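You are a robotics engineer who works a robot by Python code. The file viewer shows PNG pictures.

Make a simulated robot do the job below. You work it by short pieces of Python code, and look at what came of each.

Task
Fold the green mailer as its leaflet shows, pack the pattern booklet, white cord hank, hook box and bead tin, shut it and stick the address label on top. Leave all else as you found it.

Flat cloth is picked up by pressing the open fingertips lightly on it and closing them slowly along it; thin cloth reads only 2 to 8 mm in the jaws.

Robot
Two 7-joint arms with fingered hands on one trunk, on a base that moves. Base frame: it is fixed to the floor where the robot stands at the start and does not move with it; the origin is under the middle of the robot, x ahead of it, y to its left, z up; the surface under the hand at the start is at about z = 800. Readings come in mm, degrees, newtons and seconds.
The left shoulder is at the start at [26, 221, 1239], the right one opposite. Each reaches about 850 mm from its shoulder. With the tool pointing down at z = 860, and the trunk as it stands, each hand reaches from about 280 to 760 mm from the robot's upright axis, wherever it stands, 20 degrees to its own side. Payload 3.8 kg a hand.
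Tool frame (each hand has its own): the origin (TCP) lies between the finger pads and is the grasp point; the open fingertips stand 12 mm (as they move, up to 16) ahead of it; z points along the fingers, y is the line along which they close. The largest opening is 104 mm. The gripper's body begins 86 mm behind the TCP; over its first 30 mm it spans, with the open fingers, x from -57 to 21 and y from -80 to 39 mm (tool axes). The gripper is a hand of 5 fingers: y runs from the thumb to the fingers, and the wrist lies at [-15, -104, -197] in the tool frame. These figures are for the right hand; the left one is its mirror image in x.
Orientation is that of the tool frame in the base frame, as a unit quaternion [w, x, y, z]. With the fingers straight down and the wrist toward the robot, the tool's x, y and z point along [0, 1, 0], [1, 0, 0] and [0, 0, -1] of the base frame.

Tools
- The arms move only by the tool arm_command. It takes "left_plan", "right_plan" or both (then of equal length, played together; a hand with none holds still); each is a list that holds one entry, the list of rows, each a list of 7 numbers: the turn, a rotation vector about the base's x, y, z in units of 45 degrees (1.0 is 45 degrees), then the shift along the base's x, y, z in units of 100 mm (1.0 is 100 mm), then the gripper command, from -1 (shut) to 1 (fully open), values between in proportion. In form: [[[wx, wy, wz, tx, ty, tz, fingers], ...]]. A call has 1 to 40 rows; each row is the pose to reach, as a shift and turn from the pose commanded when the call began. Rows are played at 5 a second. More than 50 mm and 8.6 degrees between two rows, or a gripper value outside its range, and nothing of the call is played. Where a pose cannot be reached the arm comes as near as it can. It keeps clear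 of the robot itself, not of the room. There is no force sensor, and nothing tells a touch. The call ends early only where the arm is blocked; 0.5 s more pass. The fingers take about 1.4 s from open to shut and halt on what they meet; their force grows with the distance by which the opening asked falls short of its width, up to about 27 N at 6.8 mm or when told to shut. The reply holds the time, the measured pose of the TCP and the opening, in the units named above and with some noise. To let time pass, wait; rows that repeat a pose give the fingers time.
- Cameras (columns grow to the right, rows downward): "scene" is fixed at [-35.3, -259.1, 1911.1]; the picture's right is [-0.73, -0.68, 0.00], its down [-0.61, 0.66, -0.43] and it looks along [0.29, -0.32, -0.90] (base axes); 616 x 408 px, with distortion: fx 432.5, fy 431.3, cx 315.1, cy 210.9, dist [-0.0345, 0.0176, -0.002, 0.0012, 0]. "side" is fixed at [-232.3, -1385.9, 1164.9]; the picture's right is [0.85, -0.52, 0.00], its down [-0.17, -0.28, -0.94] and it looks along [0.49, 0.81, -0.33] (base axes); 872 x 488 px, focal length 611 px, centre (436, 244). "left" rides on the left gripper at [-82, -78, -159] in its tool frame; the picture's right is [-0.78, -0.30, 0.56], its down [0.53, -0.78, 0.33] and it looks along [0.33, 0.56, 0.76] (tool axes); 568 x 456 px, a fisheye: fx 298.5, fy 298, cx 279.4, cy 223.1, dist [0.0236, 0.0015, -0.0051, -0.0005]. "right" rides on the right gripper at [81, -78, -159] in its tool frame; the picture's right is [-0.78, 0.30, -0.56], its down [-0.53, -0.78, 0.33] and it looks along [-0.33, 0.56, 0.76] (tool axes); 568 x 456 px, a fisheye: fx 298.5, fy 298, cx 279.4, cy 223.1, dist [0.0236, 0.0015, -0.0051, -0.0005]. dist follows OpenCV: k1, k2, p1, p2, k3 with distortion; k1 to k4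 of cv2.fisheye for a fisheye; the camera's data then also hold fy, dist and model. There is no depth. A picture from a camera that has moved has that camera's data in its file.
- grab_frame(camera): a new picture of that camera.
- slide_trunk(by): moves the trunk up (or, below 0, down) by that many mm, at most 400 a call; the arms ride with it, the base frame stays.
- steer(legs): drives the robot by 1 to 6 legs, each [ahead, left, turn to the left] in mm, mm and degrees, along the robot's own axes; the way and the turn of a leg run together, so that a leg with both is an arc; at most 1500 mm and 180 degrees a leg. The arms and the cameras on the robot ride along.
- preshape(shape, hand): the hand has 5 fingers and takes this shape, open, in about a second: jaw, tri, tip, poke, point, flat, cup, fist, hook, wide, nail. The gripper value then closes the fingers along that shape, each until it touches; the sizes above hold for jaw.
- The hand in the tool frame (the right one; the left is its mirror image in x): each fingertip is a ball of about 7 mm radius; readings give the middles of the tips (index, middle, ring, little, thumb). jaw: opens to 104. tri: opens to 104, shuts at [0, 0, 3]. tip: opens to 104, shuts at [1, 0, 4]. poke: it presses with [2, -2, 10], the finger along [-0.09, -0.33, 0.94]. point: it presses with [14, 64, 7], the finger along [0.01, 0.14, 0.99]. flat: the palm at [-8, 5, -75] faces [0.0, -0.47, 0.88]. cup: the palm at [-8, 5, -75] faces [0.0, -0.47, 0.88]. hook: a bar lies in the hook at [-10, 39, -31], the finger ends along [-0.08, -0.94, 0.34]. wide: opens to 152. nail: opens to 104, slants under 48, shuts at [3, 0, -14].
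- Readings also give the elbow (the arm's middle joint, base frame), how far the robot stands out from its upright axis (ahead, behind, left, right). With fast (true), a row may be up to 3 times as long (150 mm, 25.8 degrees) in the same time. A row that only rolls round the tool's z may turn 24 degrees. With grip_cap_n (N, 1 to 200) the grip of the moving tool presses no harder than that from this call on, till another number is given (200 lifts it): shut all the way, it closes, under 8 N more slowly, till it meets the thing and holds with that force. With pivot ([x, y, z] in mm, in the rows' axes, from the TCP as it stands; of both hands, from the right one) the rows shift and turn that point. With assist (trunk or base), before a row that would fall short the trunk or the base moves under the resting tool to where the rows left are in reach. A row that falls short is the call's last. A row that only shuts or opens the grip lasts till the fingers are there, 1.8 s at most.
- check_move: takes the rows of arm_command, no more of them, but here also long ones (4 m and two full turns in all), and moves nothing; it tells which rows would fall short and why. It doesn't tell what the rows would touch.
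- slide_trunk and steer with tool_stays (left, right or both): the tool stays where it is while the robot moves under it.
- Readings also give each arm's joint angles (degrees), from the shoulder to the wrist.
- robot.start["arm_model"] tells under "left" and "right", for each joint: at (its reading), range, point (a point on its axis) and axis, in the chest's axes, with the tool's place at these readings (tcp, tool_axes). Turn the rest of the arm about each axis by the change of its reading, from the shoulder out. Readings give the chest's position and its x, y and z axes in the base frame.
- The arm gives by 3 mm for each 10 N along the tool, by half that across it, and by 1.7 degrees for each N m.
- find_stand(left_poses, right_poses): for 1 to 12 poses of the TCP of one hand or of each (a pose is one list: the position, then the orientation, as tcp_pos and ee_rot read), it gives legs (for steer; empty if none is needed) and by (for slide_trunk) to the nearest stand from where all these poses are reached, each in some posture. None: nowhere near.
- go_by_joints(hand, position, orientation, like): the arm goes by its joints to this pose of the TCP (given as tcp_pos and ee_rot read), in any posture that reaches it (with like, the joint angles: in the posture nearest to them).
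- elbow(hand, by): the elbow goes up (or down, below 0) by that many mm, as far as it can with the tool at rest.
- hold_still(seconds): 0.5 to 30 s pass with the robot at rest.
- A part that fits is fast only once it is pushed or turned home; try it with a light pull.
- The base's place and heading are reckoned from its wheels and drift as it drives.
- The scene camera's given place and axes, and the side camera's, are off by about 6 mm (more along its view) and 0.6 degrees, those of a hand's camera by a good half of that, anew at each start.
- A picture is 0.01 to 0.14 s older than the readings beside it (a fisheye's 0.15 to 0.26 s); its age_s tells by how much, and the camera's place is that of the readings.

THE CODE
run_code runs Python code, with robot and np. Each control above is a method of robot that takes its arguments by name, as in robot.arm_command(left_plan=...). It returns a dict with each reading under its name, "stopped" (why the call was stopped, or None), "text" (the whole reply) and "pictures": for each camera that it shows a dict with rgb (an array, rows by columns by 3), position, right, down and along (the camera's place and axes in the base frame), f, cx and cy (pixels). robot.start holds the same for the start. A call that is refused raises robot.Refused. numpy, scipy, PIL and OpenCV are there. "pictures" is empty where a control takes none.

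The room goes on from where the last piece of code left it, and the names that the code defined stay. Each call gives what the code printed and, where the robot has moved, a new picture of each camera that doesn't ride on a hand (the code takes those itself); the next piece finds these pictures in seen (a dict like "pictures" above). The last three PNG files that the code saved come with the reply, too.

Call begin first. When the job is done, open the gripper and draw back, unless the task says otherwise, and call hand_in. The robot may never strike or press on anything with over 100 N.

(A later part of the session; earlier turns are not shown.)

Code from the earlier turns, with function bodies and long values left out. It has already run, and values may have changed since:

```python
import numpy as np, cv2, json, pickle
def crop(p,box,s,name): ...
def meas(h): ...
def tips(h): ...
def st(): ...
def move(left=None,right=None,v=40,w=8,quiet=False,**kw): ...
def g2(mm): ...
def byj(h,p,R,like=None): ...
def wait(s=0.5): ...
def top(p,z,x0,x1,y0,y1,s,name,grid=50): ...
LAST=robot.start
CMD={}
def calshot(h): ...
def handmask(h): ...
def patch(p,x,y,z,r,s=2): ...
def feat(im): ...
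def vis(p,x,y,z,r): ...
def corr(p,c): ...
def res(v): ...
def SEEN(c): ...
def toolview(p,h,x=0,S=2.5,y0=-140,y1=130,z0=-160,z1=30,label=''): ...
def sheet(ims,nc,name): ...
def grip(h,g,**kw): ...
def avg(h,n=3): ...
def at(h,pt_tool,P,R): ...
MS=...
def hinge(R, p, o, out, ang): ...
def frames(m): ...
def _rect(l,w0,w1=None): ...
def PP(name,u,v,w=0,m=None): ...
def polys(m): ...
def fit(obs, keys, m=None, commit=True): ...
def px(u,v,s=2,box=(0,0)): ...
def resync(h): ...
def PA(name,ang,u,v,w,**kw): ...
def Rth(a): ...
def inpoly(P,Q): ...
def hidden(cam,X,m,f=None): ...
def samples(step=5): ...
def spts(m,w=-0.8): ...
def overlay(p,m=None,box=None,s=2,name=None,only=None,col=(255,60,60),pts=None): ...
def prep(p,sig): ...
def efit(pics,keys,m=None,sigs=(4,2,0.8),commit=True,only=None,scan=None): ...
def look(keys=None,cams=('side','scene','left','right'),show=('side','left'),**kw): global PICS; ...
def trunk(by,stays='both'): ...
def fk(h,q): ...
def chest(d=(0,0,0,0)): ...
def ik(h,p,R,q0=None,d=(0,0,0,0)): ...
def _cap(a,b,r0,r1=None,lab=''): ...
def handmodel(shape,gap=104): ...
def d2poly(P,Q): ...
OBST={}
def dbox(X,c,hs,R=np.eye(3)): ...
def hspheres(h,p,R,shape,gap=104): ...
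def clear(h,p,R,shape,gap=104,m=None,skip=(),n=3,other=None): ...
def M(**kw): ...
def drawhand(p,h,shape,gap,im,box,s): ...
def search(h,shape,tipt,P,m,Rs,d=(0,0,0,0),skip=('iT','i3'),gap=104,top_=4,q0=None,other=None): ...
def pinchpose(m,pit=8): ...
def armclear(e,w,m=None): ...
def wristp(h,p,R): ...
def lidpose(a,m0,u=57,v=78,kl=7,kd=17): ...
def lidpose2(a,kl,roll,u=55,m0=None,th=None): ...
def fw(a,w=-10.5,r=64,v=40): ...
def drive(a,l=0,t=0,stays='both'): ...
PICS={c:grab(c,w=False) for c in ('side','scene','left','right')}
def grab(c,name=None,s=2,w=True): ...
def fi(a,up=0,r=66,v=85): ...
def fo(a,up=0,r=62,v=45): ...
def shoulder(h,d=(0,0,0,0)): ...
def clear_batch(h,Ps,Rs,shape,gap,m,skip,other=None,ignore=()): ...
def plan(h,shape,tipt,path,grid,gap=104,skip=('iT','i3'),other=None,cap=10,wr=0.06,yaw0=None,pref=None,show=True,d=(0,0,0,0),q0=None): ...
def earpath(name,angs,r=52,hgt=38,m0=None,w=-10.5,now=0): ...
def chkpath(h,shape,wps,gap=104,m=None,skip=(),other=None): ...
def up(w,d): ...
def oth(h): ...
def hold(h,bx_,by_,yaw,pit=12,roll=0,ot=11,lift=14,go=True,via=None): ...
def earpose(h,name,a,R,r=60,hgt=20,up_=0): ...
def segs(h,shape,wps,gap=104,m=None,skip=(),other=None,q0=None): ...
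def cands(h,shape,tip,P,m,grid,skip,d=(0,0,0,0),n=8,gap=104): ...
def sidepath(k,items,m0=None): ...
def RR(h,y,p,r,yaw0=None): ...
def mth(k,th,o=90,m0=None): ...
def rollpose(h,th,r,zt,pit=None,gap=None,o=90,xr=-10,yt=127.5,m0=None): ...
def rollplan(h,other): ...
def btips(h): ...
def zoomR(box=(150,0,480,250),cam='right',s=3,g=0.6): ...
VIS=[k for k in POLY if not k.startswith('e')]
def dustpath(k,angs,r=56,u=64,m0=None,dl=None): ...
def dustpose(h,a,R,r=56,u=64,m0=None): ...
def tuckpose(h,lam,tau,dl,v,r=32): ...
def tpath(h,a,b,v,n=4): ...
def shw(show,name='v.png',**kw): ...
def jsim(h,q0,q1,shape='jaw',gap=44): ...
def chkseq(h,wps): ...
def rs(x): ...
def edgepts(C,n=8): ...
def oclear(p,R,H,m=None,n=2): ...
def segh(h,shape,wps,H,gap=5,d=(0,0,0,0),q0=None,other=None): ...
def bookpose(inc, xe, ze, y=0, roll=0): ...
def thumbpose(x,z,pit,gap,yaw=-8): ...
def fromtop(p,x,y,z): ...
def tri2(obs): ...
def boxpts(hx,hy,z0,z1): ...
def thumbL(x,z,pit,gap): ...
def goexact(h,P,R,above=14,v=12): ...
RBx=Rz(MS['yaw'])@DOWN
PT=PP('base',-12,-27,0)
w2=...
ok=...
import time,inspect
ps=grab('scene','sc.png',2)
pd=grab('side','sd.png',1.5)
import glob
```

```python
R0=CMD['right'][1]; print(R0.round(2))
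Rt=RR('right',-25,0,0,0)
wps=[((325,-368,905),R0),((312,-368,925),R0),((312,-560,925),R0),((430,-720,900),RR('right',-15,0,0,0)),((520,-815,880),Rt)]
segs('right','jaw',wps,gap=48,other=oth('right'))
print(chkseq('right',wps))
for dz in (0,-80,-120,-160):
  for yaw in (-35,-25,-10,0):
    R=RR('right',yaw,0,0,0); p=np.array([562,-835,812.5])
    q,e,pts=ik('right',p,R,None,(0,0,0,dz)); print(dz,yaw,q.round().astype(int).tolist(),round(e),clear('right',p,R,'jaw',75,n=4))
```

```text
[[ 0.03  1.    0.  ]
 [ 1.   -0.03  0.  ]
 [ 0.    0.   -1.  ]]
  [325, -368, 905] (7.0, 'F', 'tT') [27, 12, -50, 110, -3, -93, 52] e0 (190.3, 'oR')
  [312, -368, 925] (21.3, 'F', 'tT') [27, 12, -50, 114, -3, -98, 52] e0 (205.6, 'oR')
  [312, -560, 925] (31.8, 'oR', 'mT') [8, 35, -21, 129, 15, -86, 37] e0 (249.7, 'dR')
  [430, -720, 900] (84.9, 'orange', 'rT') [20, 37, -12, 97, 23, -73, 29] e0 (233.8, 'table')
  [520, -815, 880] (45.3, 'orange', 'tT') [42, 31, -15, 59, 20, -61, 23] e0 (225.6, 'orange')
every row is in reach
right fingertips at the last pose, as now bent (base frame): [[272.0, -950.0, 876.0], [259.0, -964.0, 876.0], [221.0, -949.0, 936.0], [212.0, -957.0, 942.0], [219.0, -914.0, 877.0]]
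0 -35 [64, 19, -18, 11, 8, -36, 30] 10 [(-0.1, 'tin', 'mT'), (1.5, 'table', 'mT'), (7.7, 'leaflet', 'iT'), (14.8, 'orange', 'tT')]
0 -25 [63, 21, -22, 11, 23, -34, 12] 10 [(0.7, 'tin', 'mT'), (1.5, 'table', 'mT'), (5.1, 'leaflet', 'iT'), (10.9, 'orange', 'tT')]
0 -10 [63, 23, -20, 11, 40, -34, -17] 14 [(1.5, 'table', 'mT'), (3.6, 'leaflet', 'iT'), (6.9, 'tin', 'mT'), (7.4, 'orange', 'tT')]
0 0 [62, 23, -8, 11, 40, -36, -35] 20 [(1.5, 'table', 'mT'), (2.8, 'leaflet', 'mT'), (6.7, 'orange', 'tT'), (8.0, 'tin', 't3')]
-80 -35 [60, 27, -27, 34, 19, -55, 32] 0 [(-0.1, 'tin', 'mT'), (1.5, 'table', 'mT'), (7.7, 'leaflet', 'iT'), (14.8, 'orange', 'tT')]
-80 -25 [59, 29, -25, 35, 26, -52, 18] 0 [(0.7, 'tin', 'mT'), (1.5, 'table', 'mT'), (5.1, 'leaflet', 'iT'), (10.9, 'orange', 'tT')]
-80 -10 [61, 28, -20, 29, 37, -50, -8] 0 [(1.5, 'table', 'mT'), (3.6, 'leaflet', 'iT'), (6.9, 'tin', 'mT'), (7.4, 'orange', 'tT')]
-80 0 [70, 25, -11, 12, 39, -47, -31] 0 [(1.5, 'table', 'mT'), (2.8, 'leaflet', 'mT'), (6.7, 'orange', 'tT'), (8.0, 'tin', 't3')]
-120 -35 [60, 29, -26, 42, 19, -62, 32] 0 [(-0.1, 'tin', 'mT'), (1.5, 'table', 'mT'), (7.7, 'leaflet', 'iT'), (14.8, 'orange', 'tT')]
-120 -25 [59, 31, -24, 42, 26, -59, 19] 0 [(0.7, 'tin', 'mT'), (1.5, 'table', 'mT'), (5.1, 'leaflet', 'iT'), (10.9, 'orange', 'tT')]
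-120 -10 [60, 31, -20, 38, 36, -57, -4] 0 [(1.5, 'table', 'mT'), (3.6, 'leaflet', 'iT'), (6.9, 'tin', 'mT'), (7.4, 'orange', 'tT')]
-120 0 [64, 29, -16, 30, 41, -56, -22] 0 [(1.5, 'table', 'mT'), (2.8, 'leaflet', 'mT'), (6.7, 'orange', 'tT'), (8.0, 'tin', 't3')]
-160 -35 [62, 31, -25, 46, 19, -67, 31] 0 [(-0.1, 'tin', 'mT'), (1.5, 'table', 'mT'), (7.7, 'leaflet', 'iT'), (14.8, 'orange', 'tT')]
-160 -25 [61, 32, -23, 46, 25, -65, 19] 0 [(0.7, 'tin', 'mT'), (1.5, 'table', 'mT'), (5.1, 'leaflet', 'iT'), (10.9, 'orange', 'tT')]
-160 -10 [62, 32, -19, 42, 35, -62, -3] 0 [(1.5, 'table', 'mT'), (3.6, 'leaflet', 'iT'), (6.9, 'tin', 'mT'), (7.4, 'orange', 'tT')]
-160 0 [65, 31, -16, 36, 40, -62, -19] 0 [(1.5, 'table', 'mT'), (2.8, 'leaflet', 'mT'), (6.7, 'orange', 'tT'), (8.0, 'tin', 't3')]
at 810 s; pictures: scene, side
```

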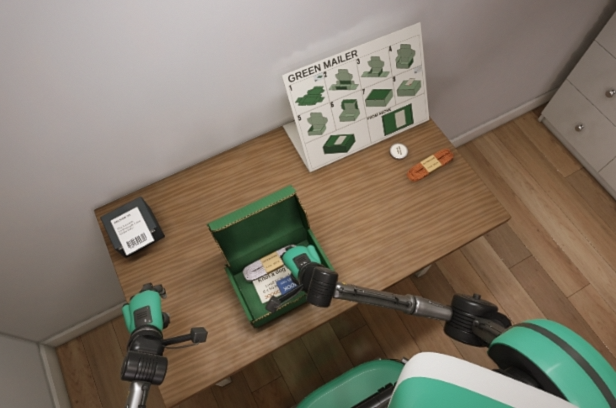

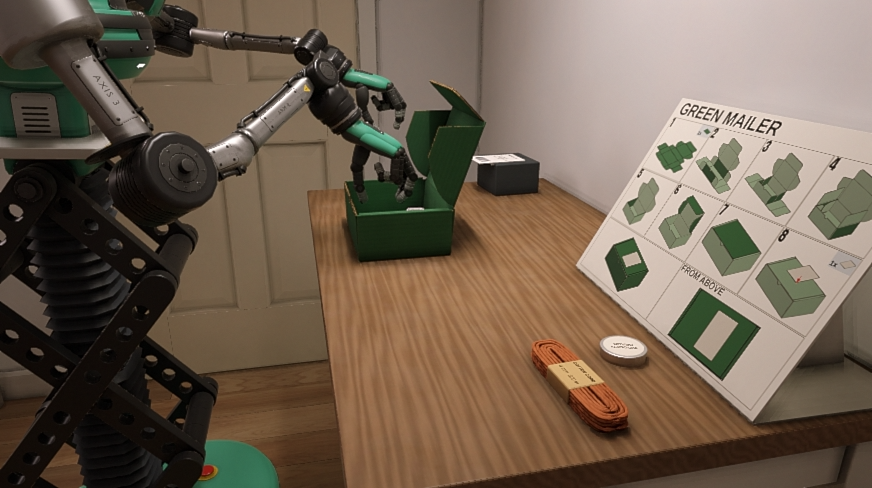

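```python
wps=[((340,-368,908),R0),((312,-368,925),R0),((312,-560,925),R0),((430,-720,900),RR('right',-15,0,0,0)),((500,-805,880),Rt)]
segs('right','jaw',wps,gap=48,other=oth('right'))
ok=move(right=wps[:2],v=15,quiet=True)
ok=ok and move(right=wps[2:],v=30)
trunk(-90)
pr=grab('right','r.png',2)
top(pr,814,480,660,-920,-740,5,'t.png',20)
```

```text
[340, -368, 908] (11.5, 'F', 'tT') [29, 11, -49, 108, -2, -93, 51] e0 (186.0, 'oR')
  [312, -368, 925] (21.5, 'F', 'tT') [27, 12, -50, 114, -3, -98, 52] e0 (205.6, 'oR')
  [312, -560, 925] (31.8, 'oR', 'mT') [8, 35, -21, 129, 15, -86, 37] e0 (249.7, 'dR')
  [430, -720, 900] (84.9, 'orange', 'rT') [20, 37, -12, 97, 23, -73, 29] e0 (233.9, 'table')
  [500, -805, 880] (47.4, 'orange', 'tT') [36, 33, -14, 68, 20, -64, 26] e0 (227.0, 'table')
left p [401.8 -67.8 961.6] err [1.8 2.2 1.6] ang 0.2 gap 29.9 tri q [16, 72, -27, 116, 38, -42, 41] elb [ -37.  119. 1157.]
right p [ 500.4 -804.1  880.7] err [0.4 0.9 0.7] ang 0.5 gap 48.6 tri q [38, 37, -21, 68, 25, -63, 30] elb [  70. -762. 1068.]
None [-231.0, 225.0] []
left p [403.  -66.8 963.1] err [3.  3.2 3.1] ang 0.2 gap 29.9 tri q [24, 87, -20, 125, 52, -46, 44] elb [ -28.  134. 1138.]
right p [ 499.9 -805.   882.1] err [-0.1 -0.   2.1] ang 0.3 gap 48.6 tri q [43, 44, -17, 83, 29, -76, 31] elb [  77. -790.  994.]
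at 818 s; pictures: scene, side, r.png, t.png
```

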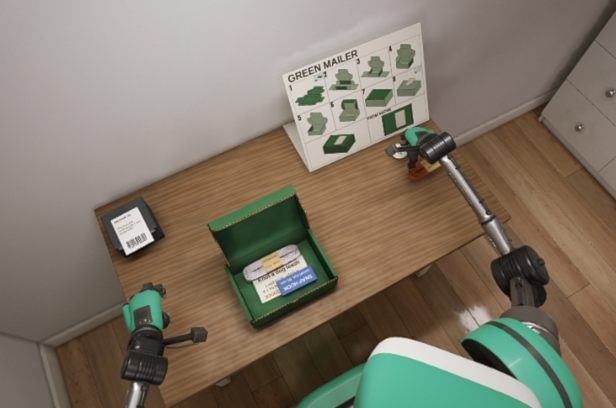

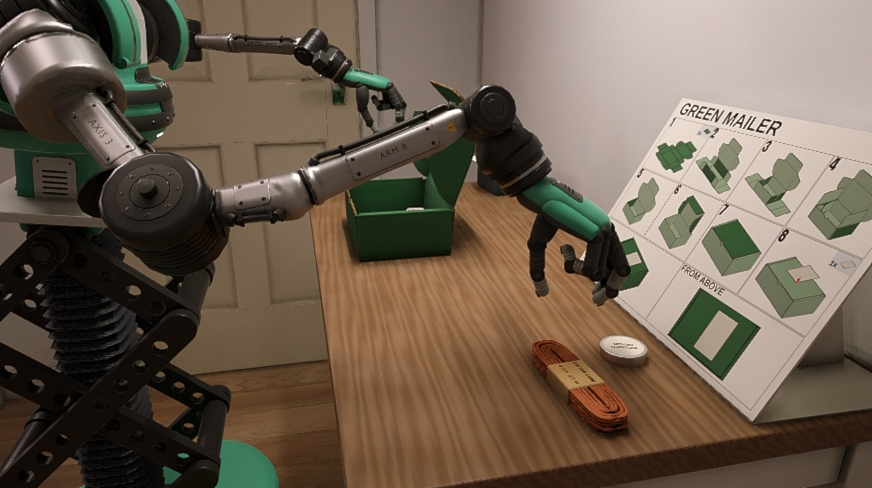

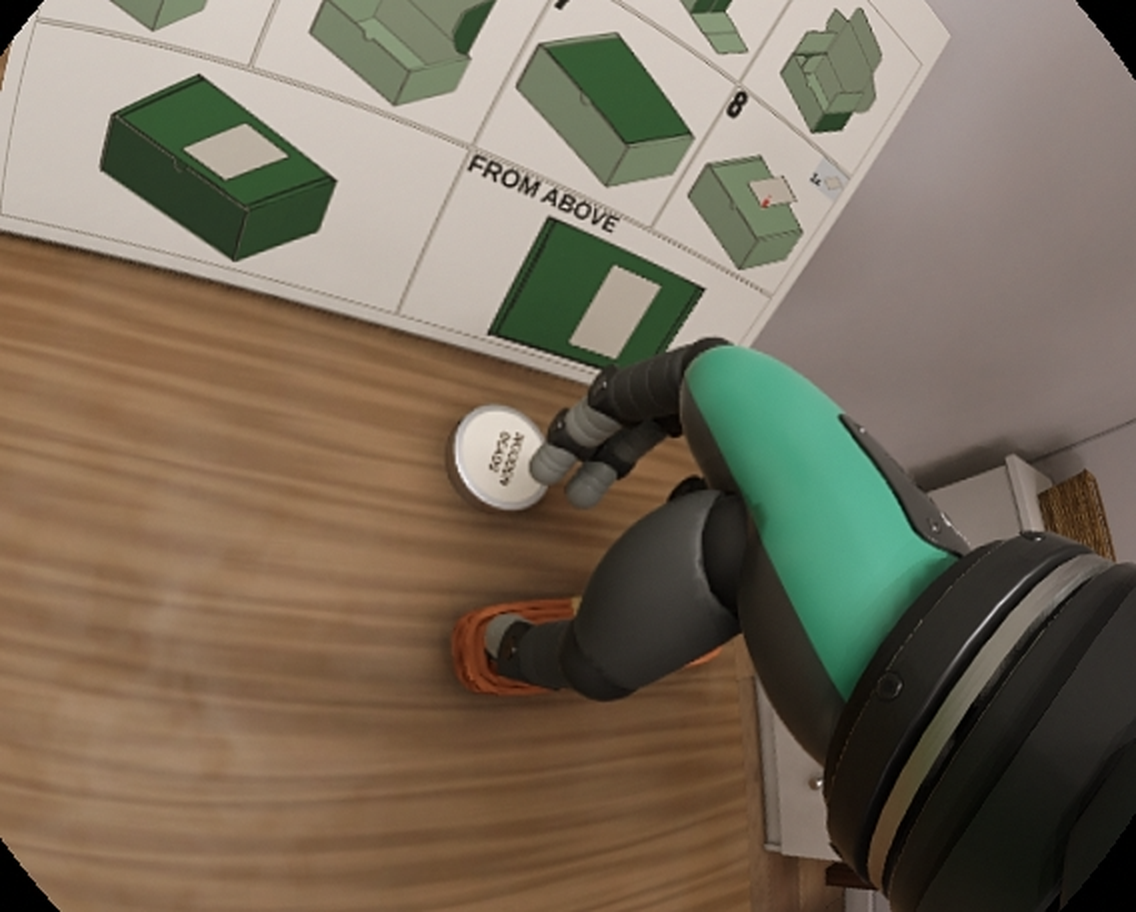

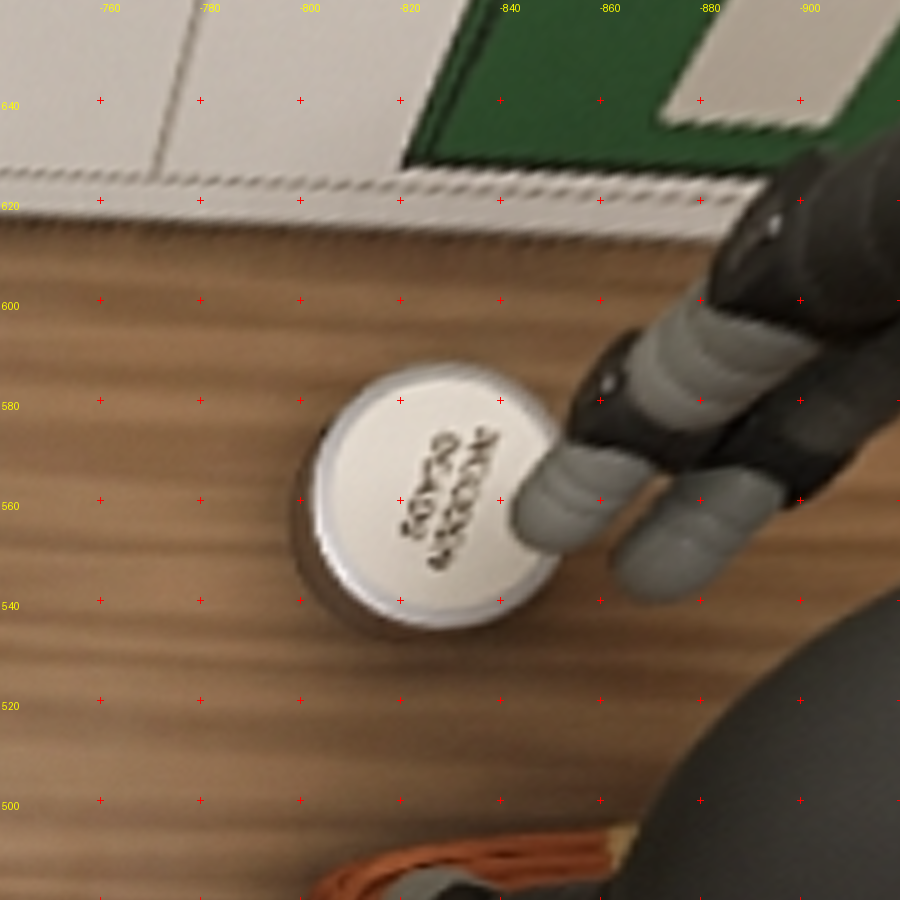

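```python
print(tri2([(pr,px(499,457.5,2)),(pd,px(935,520,1.5))]))
print(tri2([(pr,px(499,457.5,2)),(ps,px(798,301,2)),(pd,px(935,520,1.5))]))
grip('right',g2(76)); print(LAST['right_fingertips'],LAST['right_finger_gap'])
crop(pd,(580,320,670,380),10,'c.png')
```

```text
(array([ 562.7, -828.6,  809.7]), array([ 0.5, -1.2, -1.4,  0.7]))
(array([ 562.4, -829.1,  810.1]), array([ 1.2, -1. , -1.9,  1.1, -1.3,  0.7]))
[[8.8, 46.0, 4.2], [-8.7, 43.4, 3.7], [-25.2, -6.7, -56.7], [-35.8, -7.6, -61.8], [0.5, -46.1, 3.1]] 77.2
at 819 s; pictures: scene, side, c.png
```

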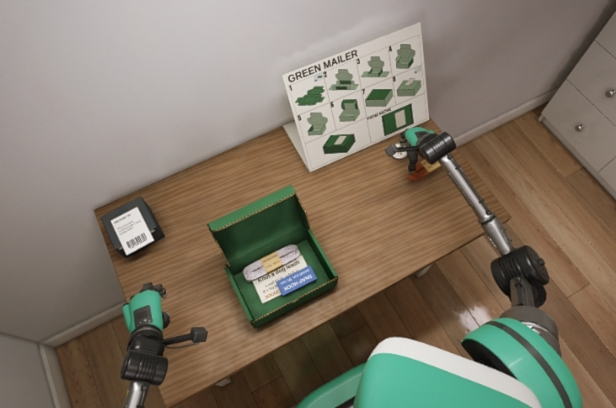

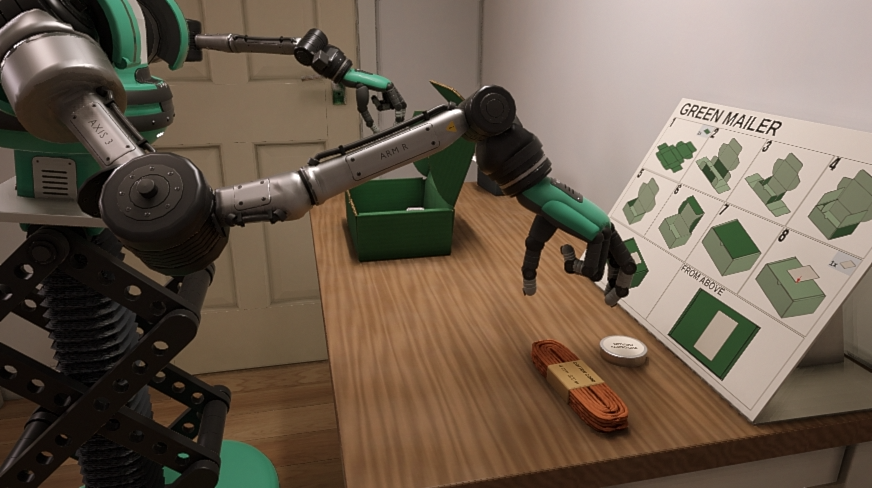

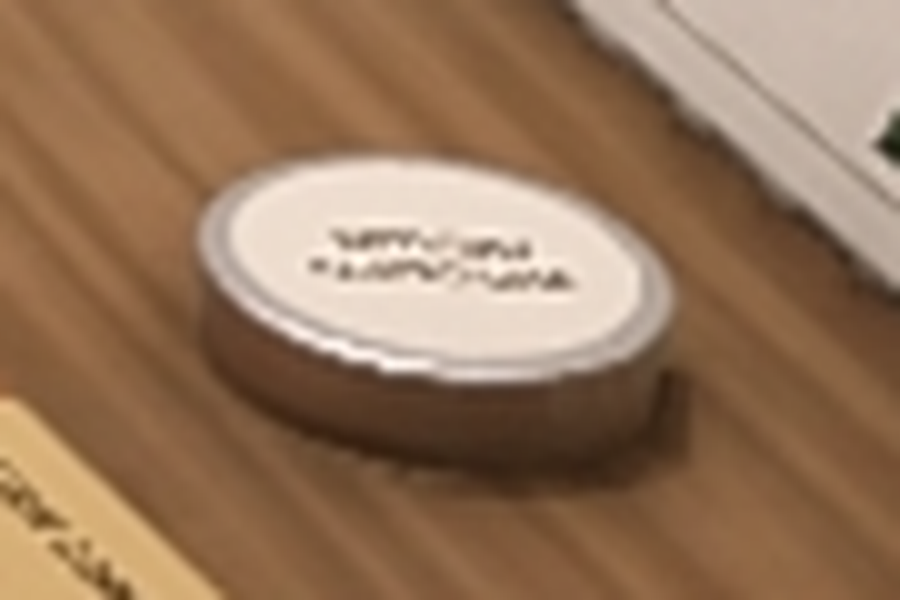

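```python
OBST['tin']=(np.array([561.5,-829,807.]),np.array([20,20,7.]),np.eye(3))
Rt=RR('right',-30,0,0,0)
Pt=np.array([561.5,-829,812.3])
print(clear('right',Pt,Rt,'jaw',76,n=4))
move(right=[(Pt+[0,0,26],Rt)],v=15)
pr=grab('right','r.png',2)
top(pr,814,500,630,-895,-765,6,'t.png',20); print(tips('right').round(1))
```

```text
[(1.3, 'table', 'mT'), (6.5, 'leaflet', 'iT'), (10.6, 'tin', 't3'), (11.9, 'orange', 'tT')]
left p [402.8 -67.6 960.2] err [2.8 2.4 0.2] ang 0.2 gap 29.9 tri q [24, 87, -20, 125, 52, -46, 44] elb [ -27.  139. 1138.]
right p [ 560.6 -829.2  837.9] err [-0.9 -0.2 -0.4] ang 0.3 gap 77.2 tri q [56, 34, -22, 56, 22, -65, 29] elb [ 135. -748. 1011.]
[[ 604.6 -844.3  833.8]
 [ 593.6 -858.2  834.2]
 [ 541.8 -847.7  894.5]
 [ 535.7 -856.4  899.6]
 [ 520.6 -805.6  834.7]]
at 821 s; pictures: scene, side, r.png, t.png
```

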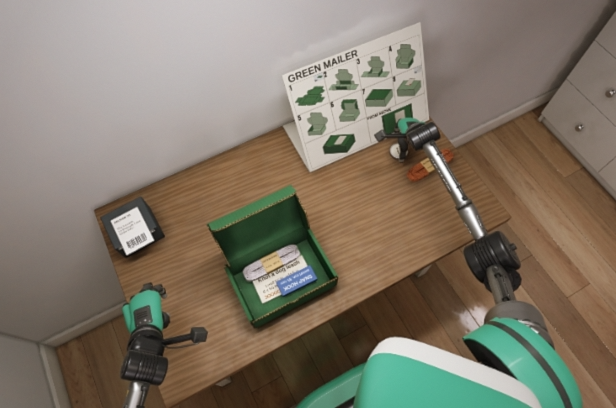

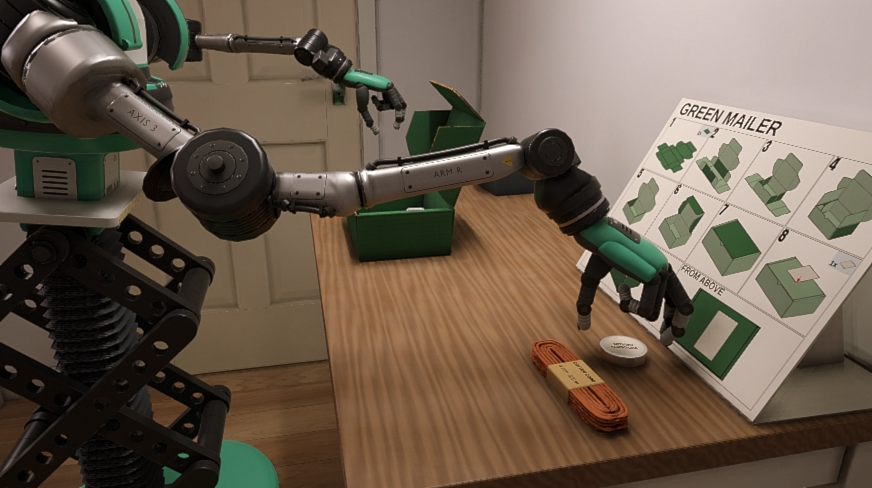

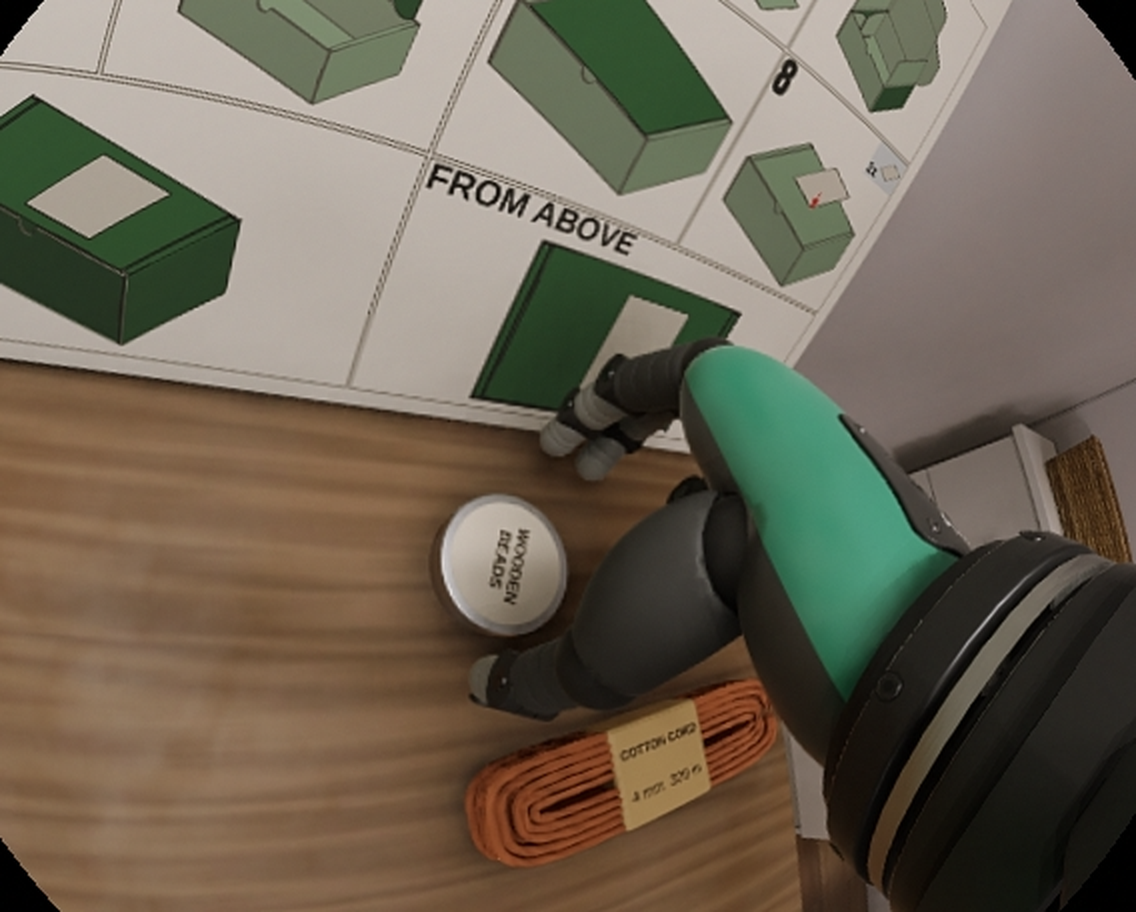

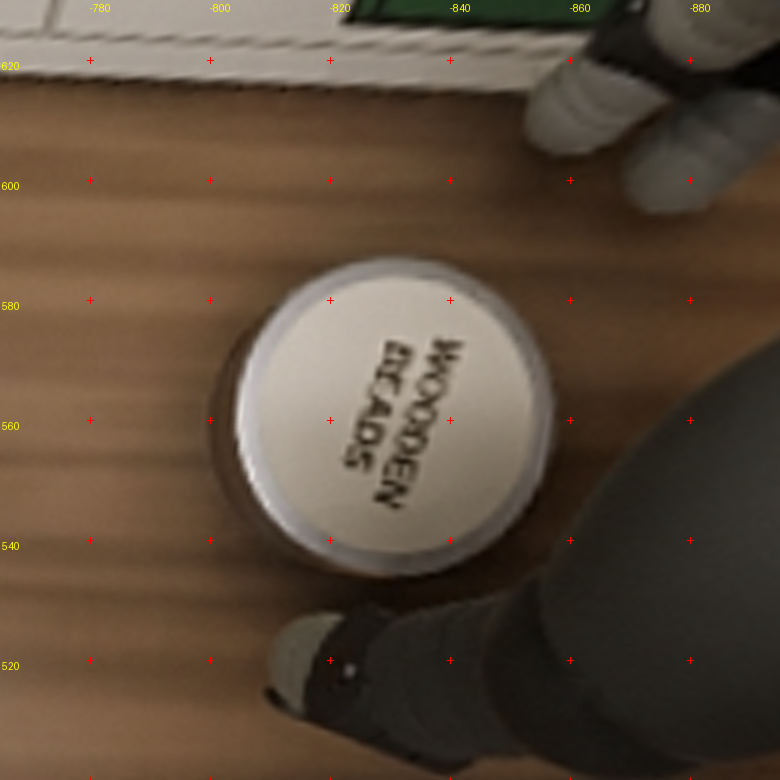

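```python
Pt=np.array([561.0,-830.5,812.2])
goexact('right',Pt,Rt,above=14)
print(tips('right').round(1))
grip('right',g2(58)); grip('right',-1,grip_cap_n=14); wait(0.5)
print(LAST['right_finger_gap'],tips('right').round(1)); ZG=meas('right')[0][2]; print(ZG)
i1=zoomR((170,170,370,370))
move(right=[up(CMD['right'],[0,0,14])],v=5,quiet=True); wait(0.7)
print(LAST['right_finger_gap'],tips('right').round(1))
i2=zoomR((170,170,370,370))
sheet([i1,i2],2,'c.png')
pd=grab('side'); crop(pd,(540,270,720,400),6,'d.png')
```

```text
at [ 562.1 -830.2  811.9]
[[ 606.4 -845.6  808. ]
 [ 596.7 -861.2  808.1]
 [ 543.3 -848.6  868.5]
 [ 537.2 -857.4  873.6]
 [ 521.4 -806.6  809.2]]
45.3 [[ 590.6 -837.4  807.4]
 [ 581.7 -852.   807.8]
 [ 543.4 -848.3  873.2]
 [ 536.8 -857.6  878.9]
 [ 533.6 -813.3  808.2]]
811.8
44.8 [[ 590.  -837.8  820.8]
 [ 581.1 -852.4  821.2]
 [ 544.6 -849.2  891.7]
 [ 537.5 -859.2  895.3]
 [ 533.  -813.7  821.6]]
at 830 s; pictures: scene, side, c.png, d.png
```

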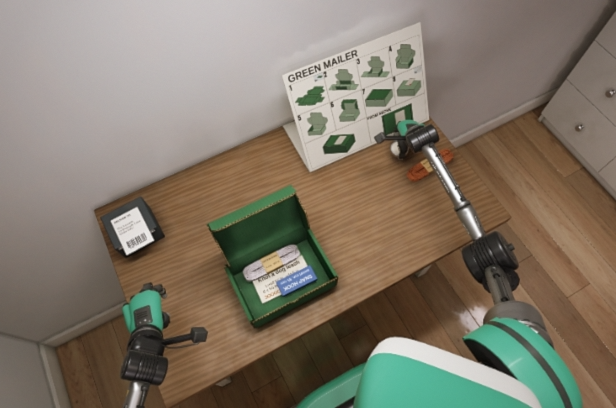

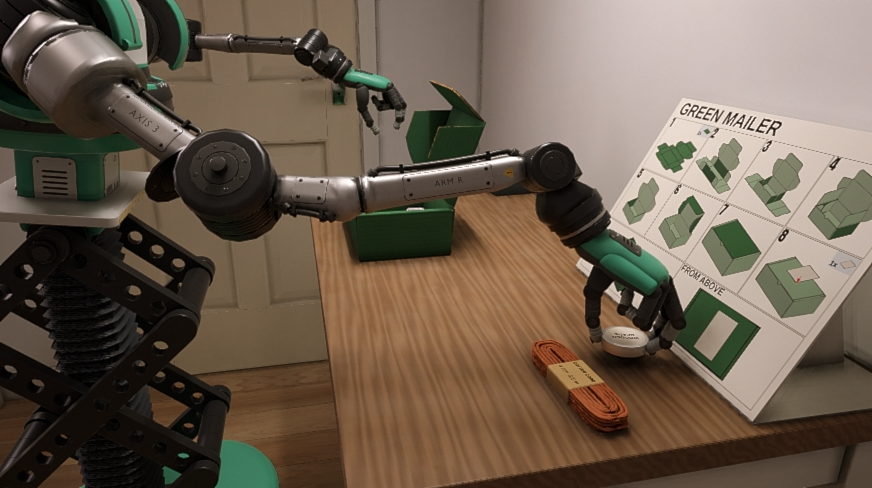

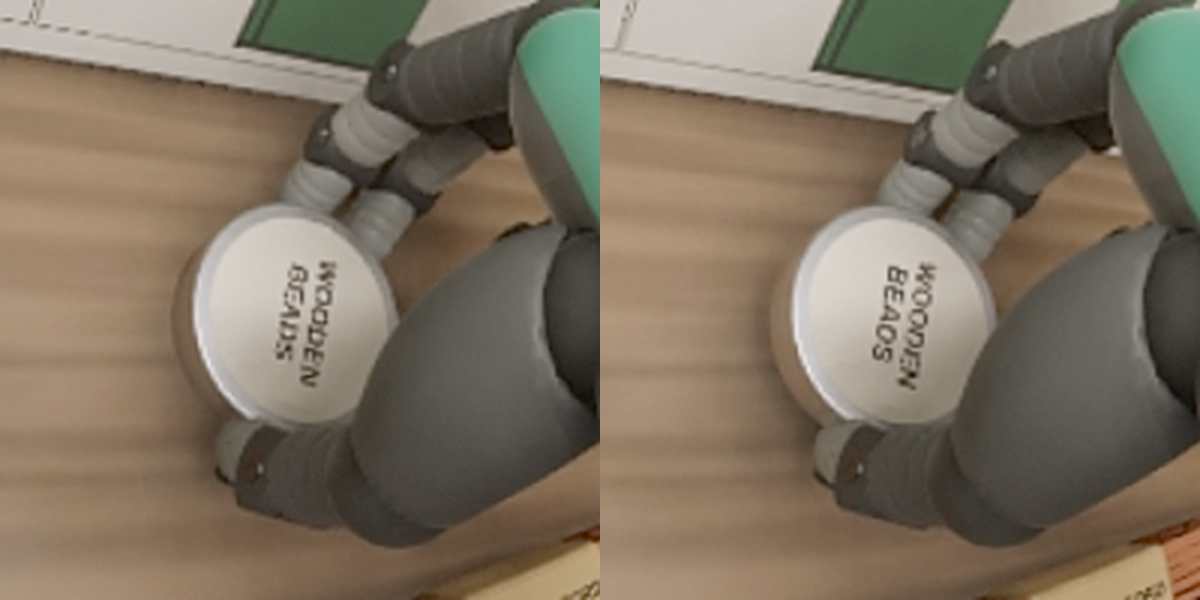

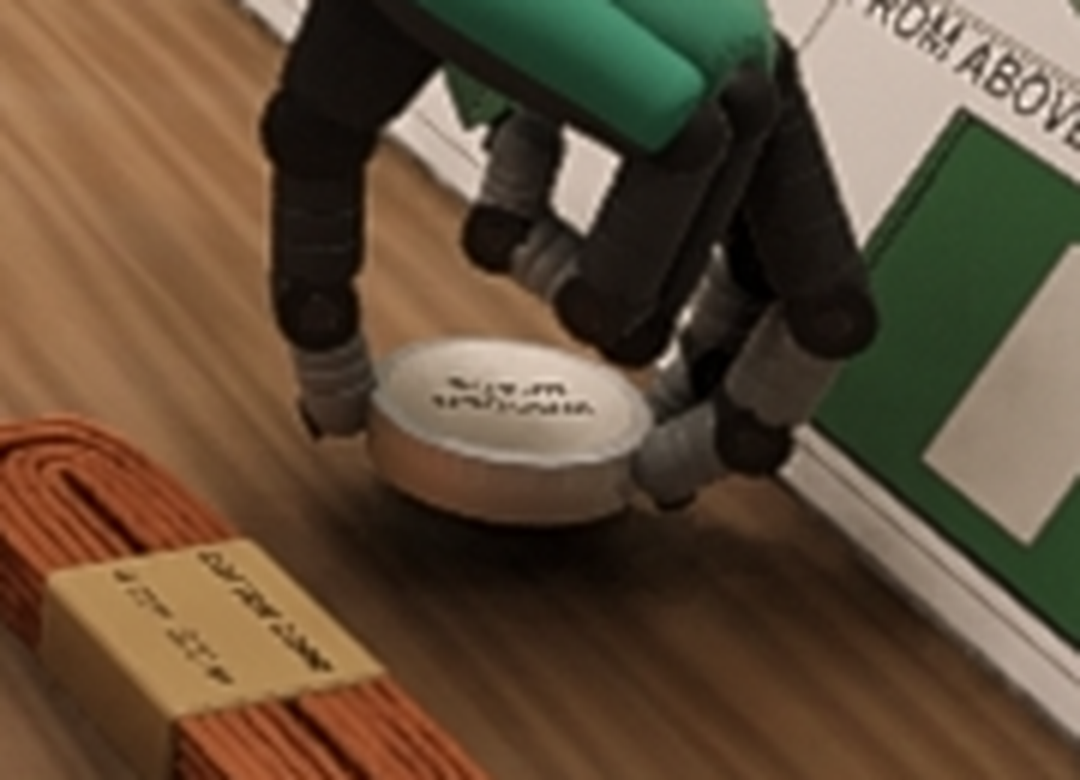

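```python
OBST.pop('tin',None)
Ht=(boxpts(24,24,-2,12),2.)
wps=[((556,-815,838),Rt),((530,-740,838),Rt),((420,-640,838),RR('right',-10,0,0,0))]
segh('right','jaw',wps,Ht,gap=48)
move(right=wps,v=16); print(LAST['right_finger_gap'])
trunk(90); print(LAST['right_finger_gap'])
look(['x','y','yaw','lid','tuck','dL','dR'],cams=('side','scene','left','right'),show=('scene','left'))
top(PICS['scene'],812,280,470,-470,-210,4,'t.png',20)
```

```text
[556, -815, 838] (20.4, 'table', 'mT') (17.4, 'table') [54, 34, -22, 60, 21, -67, 31] e0 [131, -750, 1003]
  [530, -740, 838] (23.7, 'orange', 'tT') (12.0, 'orange') [46, 33, -23, 77, 17, -76, 41] e0 [111, -745, 976]
  [420, -640, 838] (27.0, 'table', 'mT') (24.0, 'table') [27, 42, -22, 111, 24, -80, 39] e0 [31, -782, 951]
left p [402.4 -67.7 960.5] err [2.4 2.3 0.5] ang 0.2 gap 29.9 tri q [24, 87, -20, 125, 52, -46, 44] elb [ -27.  138. 1136.]
right p [ 419.9 -638.6  836.5] err [-0.1  1.4 -1.5] ang 0.2 gap 43.3 tri q [27, 42, -22, 111, 24, -80, 40] elb [  30. -782.  949.]
43.3
None [-321.0, 135.0] []
left p [403.5 -67.  961.1] err [3.5 3.  1.1] ang 0.3 gap 29.9 tri q [17, 73, -28, 116, 38, -42, 42] elb [ -37.  120. 1156.]
right p [ 421.2 -638.2  836.8] err [ 1.2  1.8 -1.2] ang 0.2 gap 43.3 tri q [22, 37, -28, 96, 18, -66, 40] elb [  10. -764. 1025.]
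43.3
fit {'x': 377.2, 'y': -341.1, 'yaw': -1.2, 'lid': -19.0, 'tuck': 67.1, 'dL': 95.7, 'dR': 93.4} score 458.5
at 837 s; pictures: scene, side, v.png, t.png
```

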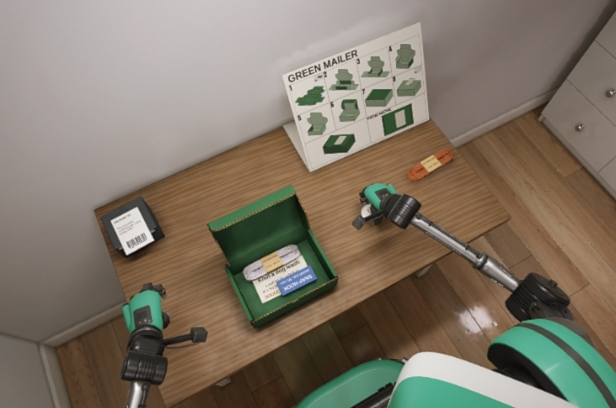

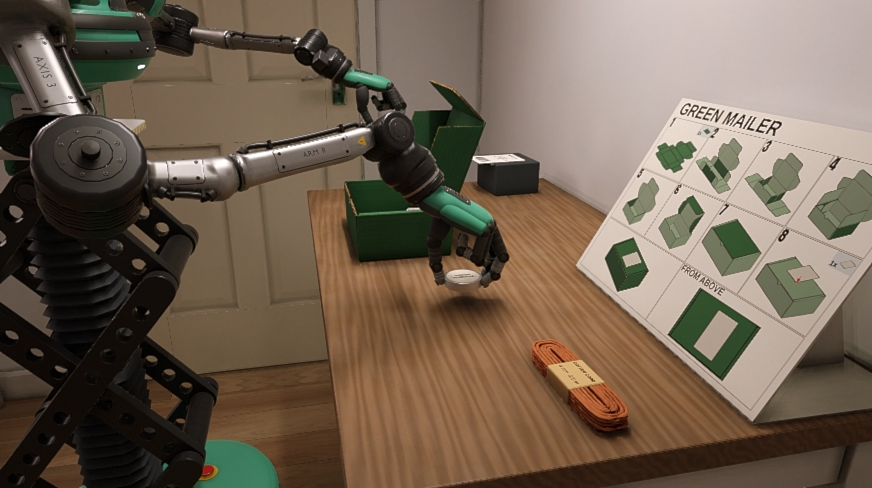

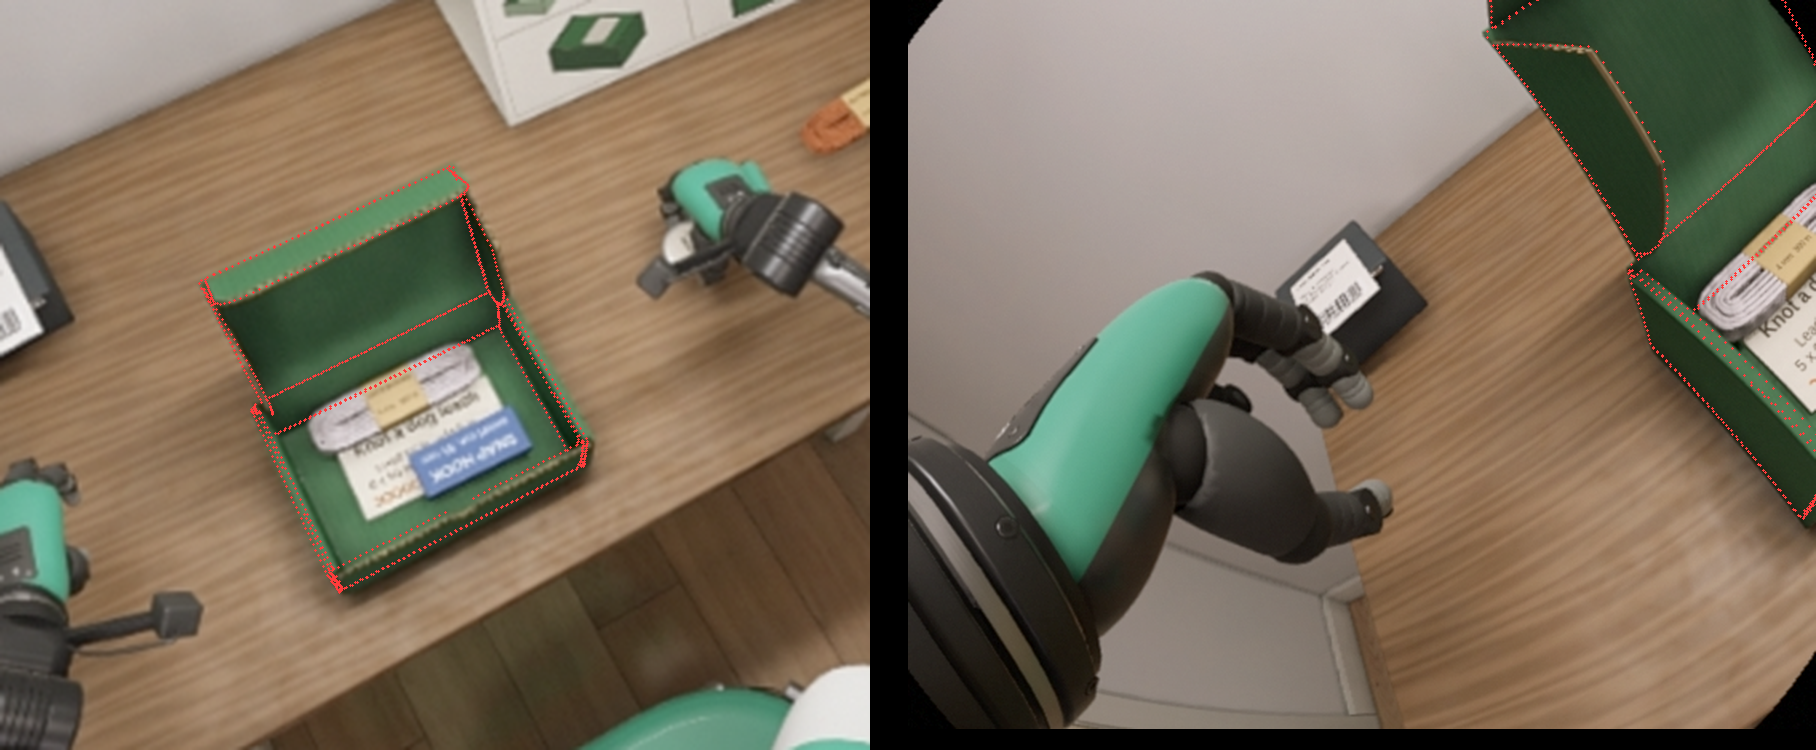

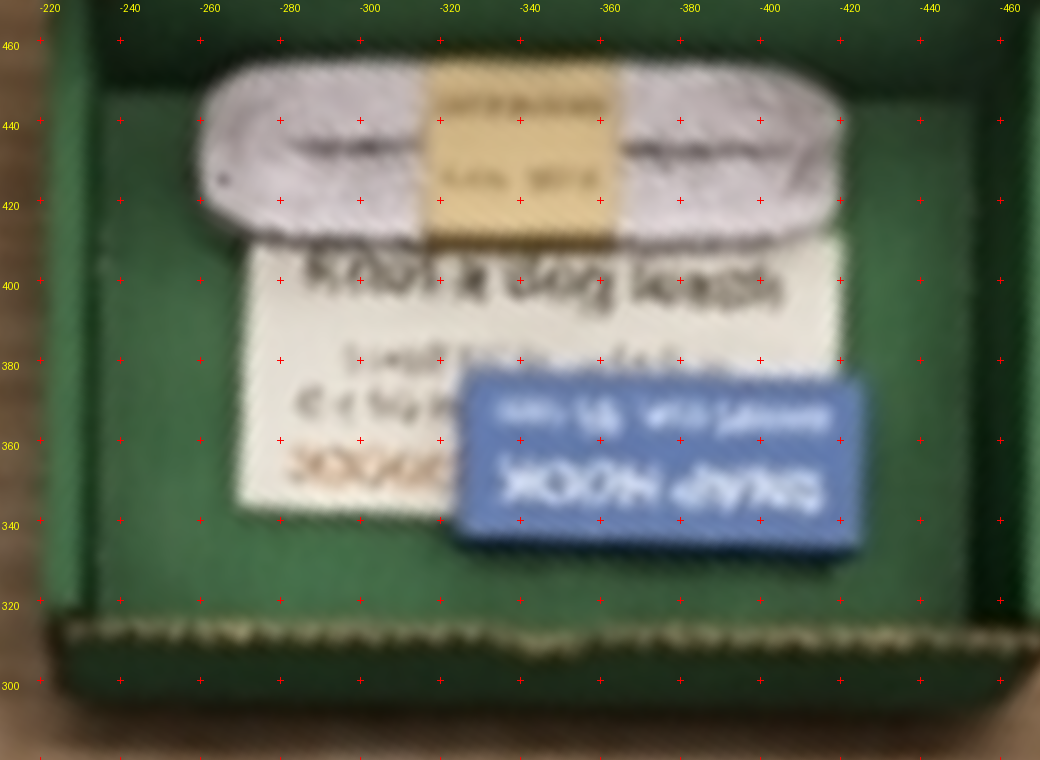

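```python
Rp=RR('right',8,0,0,0)
Pp=np.array([361,-290,ZG+7.8])
wps=[((340,-570,845),RR('right',0,0,0,0)),((325,-545,915),Rp),((322,-380,915),Rp),((352,-305,905),Rp),((361,-290,880),Rp),(Pp+[0,0,14],Rp),(Pp,Rp)]
segh('right','jaw',wps,Ht,gap=48,other=oth('right'))
print(clear('right',Pp,Rp,'jaw',62,n=6))
print(chkseq('right',wps)); print(tips('right')-meas('right')[0]); zoomR((170,170,370,370)).save('c.png')
```

```text
[340, -570, 845] (27.8, 'table', 'mT') (24.8, 'table') [12, 41, -31, 115, 16, -69, 42] e0 [-31, -777, 1025]
  [325, -545, 915] (44.0, 'table', 'mT') (41.0, 'table') [16, 44, -30, 125, 25, -77, 37] e0 [-16, -788, 1039]
  [322, -380, 915] (21.8, 'oR', 'mT') (18.8, 'iR') [28, 18, -49, 114, 6, -89, 45] e0 [48, -666, 998]
  [352, -305, 905] (19.2, 'F', 'tT') (16.8, 'F') [35, 5, -54, 98, 2, -87, 48] e0 [80, -600, 1009]
  [361, -290, 880] (17.3, 'F', 'tT') (23.3, 'F') [35, 3, -55, 91, 1, -82, 49] e0 [81, -587, 1009]
  [361, -290, 834] (14.9, 'F', 't1') (16.3, 'base') [33, 3, -57, 86, -1, -75, 51] e0 [71, -588, 1003]
  [361, -290, 820] (5.3, 'base', 'mT') (2.3, 'base') [32, 3, -58, 84, -2, -73, 51] e0 [69, -587, 1001]
[(5.3, 'base', 'mT'), (8.6, 'table', 'mT'), (12.3, 'F', 'tT'), (33.3, 'Bk', 'm1'), (34.1, 'iL', 'i1'), (34.7, 'sL', 'i1')]
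every row is in reach
right fingertips at the last pose, as now bent (base frame): [[283.0, -382.0, 814.0], [279.0, -399.0, 814.0], [245.0, -410.0, 884.0], [242.0, -421.0, 888.0], [222.0, -380.0, 815.0]]
[[ 29.4065269    3.07305095  -4.45674022]
 [ 24.76375844 -13.77391903  -3.58823385]
 [ -9.39024696 -23.12097987  66.45294239]
 [-12.62805641 -34.94169843  70.13087695]
 [-32.37306577   6.41197342  -3.53287553]]
at 837 s; pictures: scene, side, c.png
```

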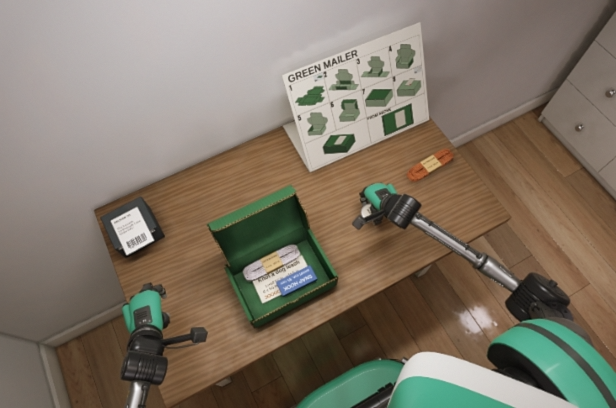

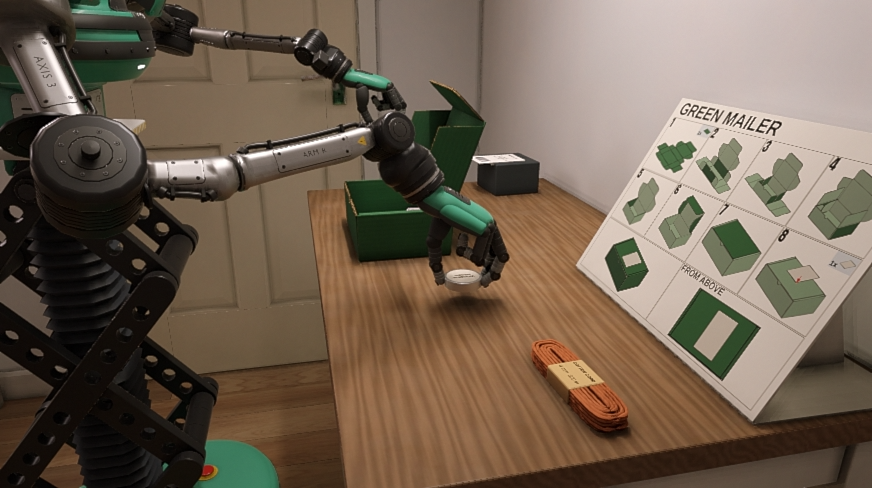

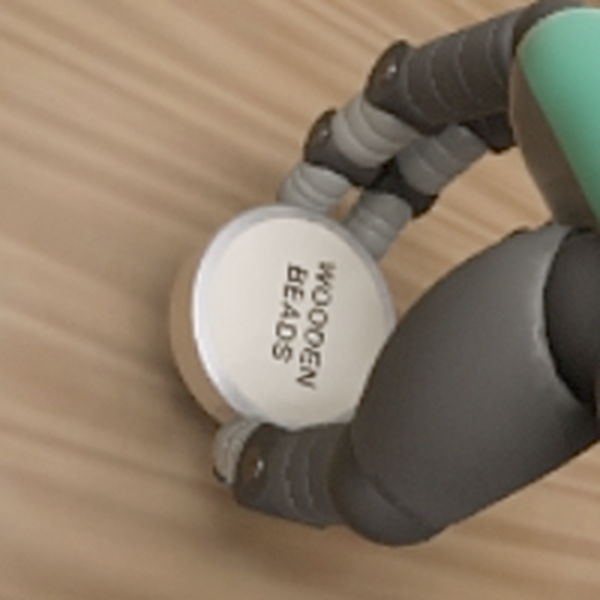

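```python
ok=move(right=wps[:2],v=16,quiet=True); print(LAST['right_finger_gap'])
ok=ok and move(right=wps[2:4],v=16,quiet=True); print(LAST['right_finger_gap'])
ok=ok and move(right=wps[4:6],v=10); 
pr=grab('right','r.png',2)
top(pr,812,290,460,-390,-220,5,'t.png',20)
```

```text
43.4
43.4
left p [402.2 -67.3 961.7] err [2.2 2.7 1.7] ang 0.2 gap 29.9 tri q [17, 73, -28, 116, 38, -42, 42] elb [ -36.  121. 1158.]
right p [ 360.4 -287.5  832.9] err [-0.6  2.5 -0.7] ang 0.1 gap 43.4 tri q [32, 2, -56, 85, -2, -75, 50] elb [  68. -586. 1001.]
at 847 s; pictures: scene, side, r.png, t.png
```

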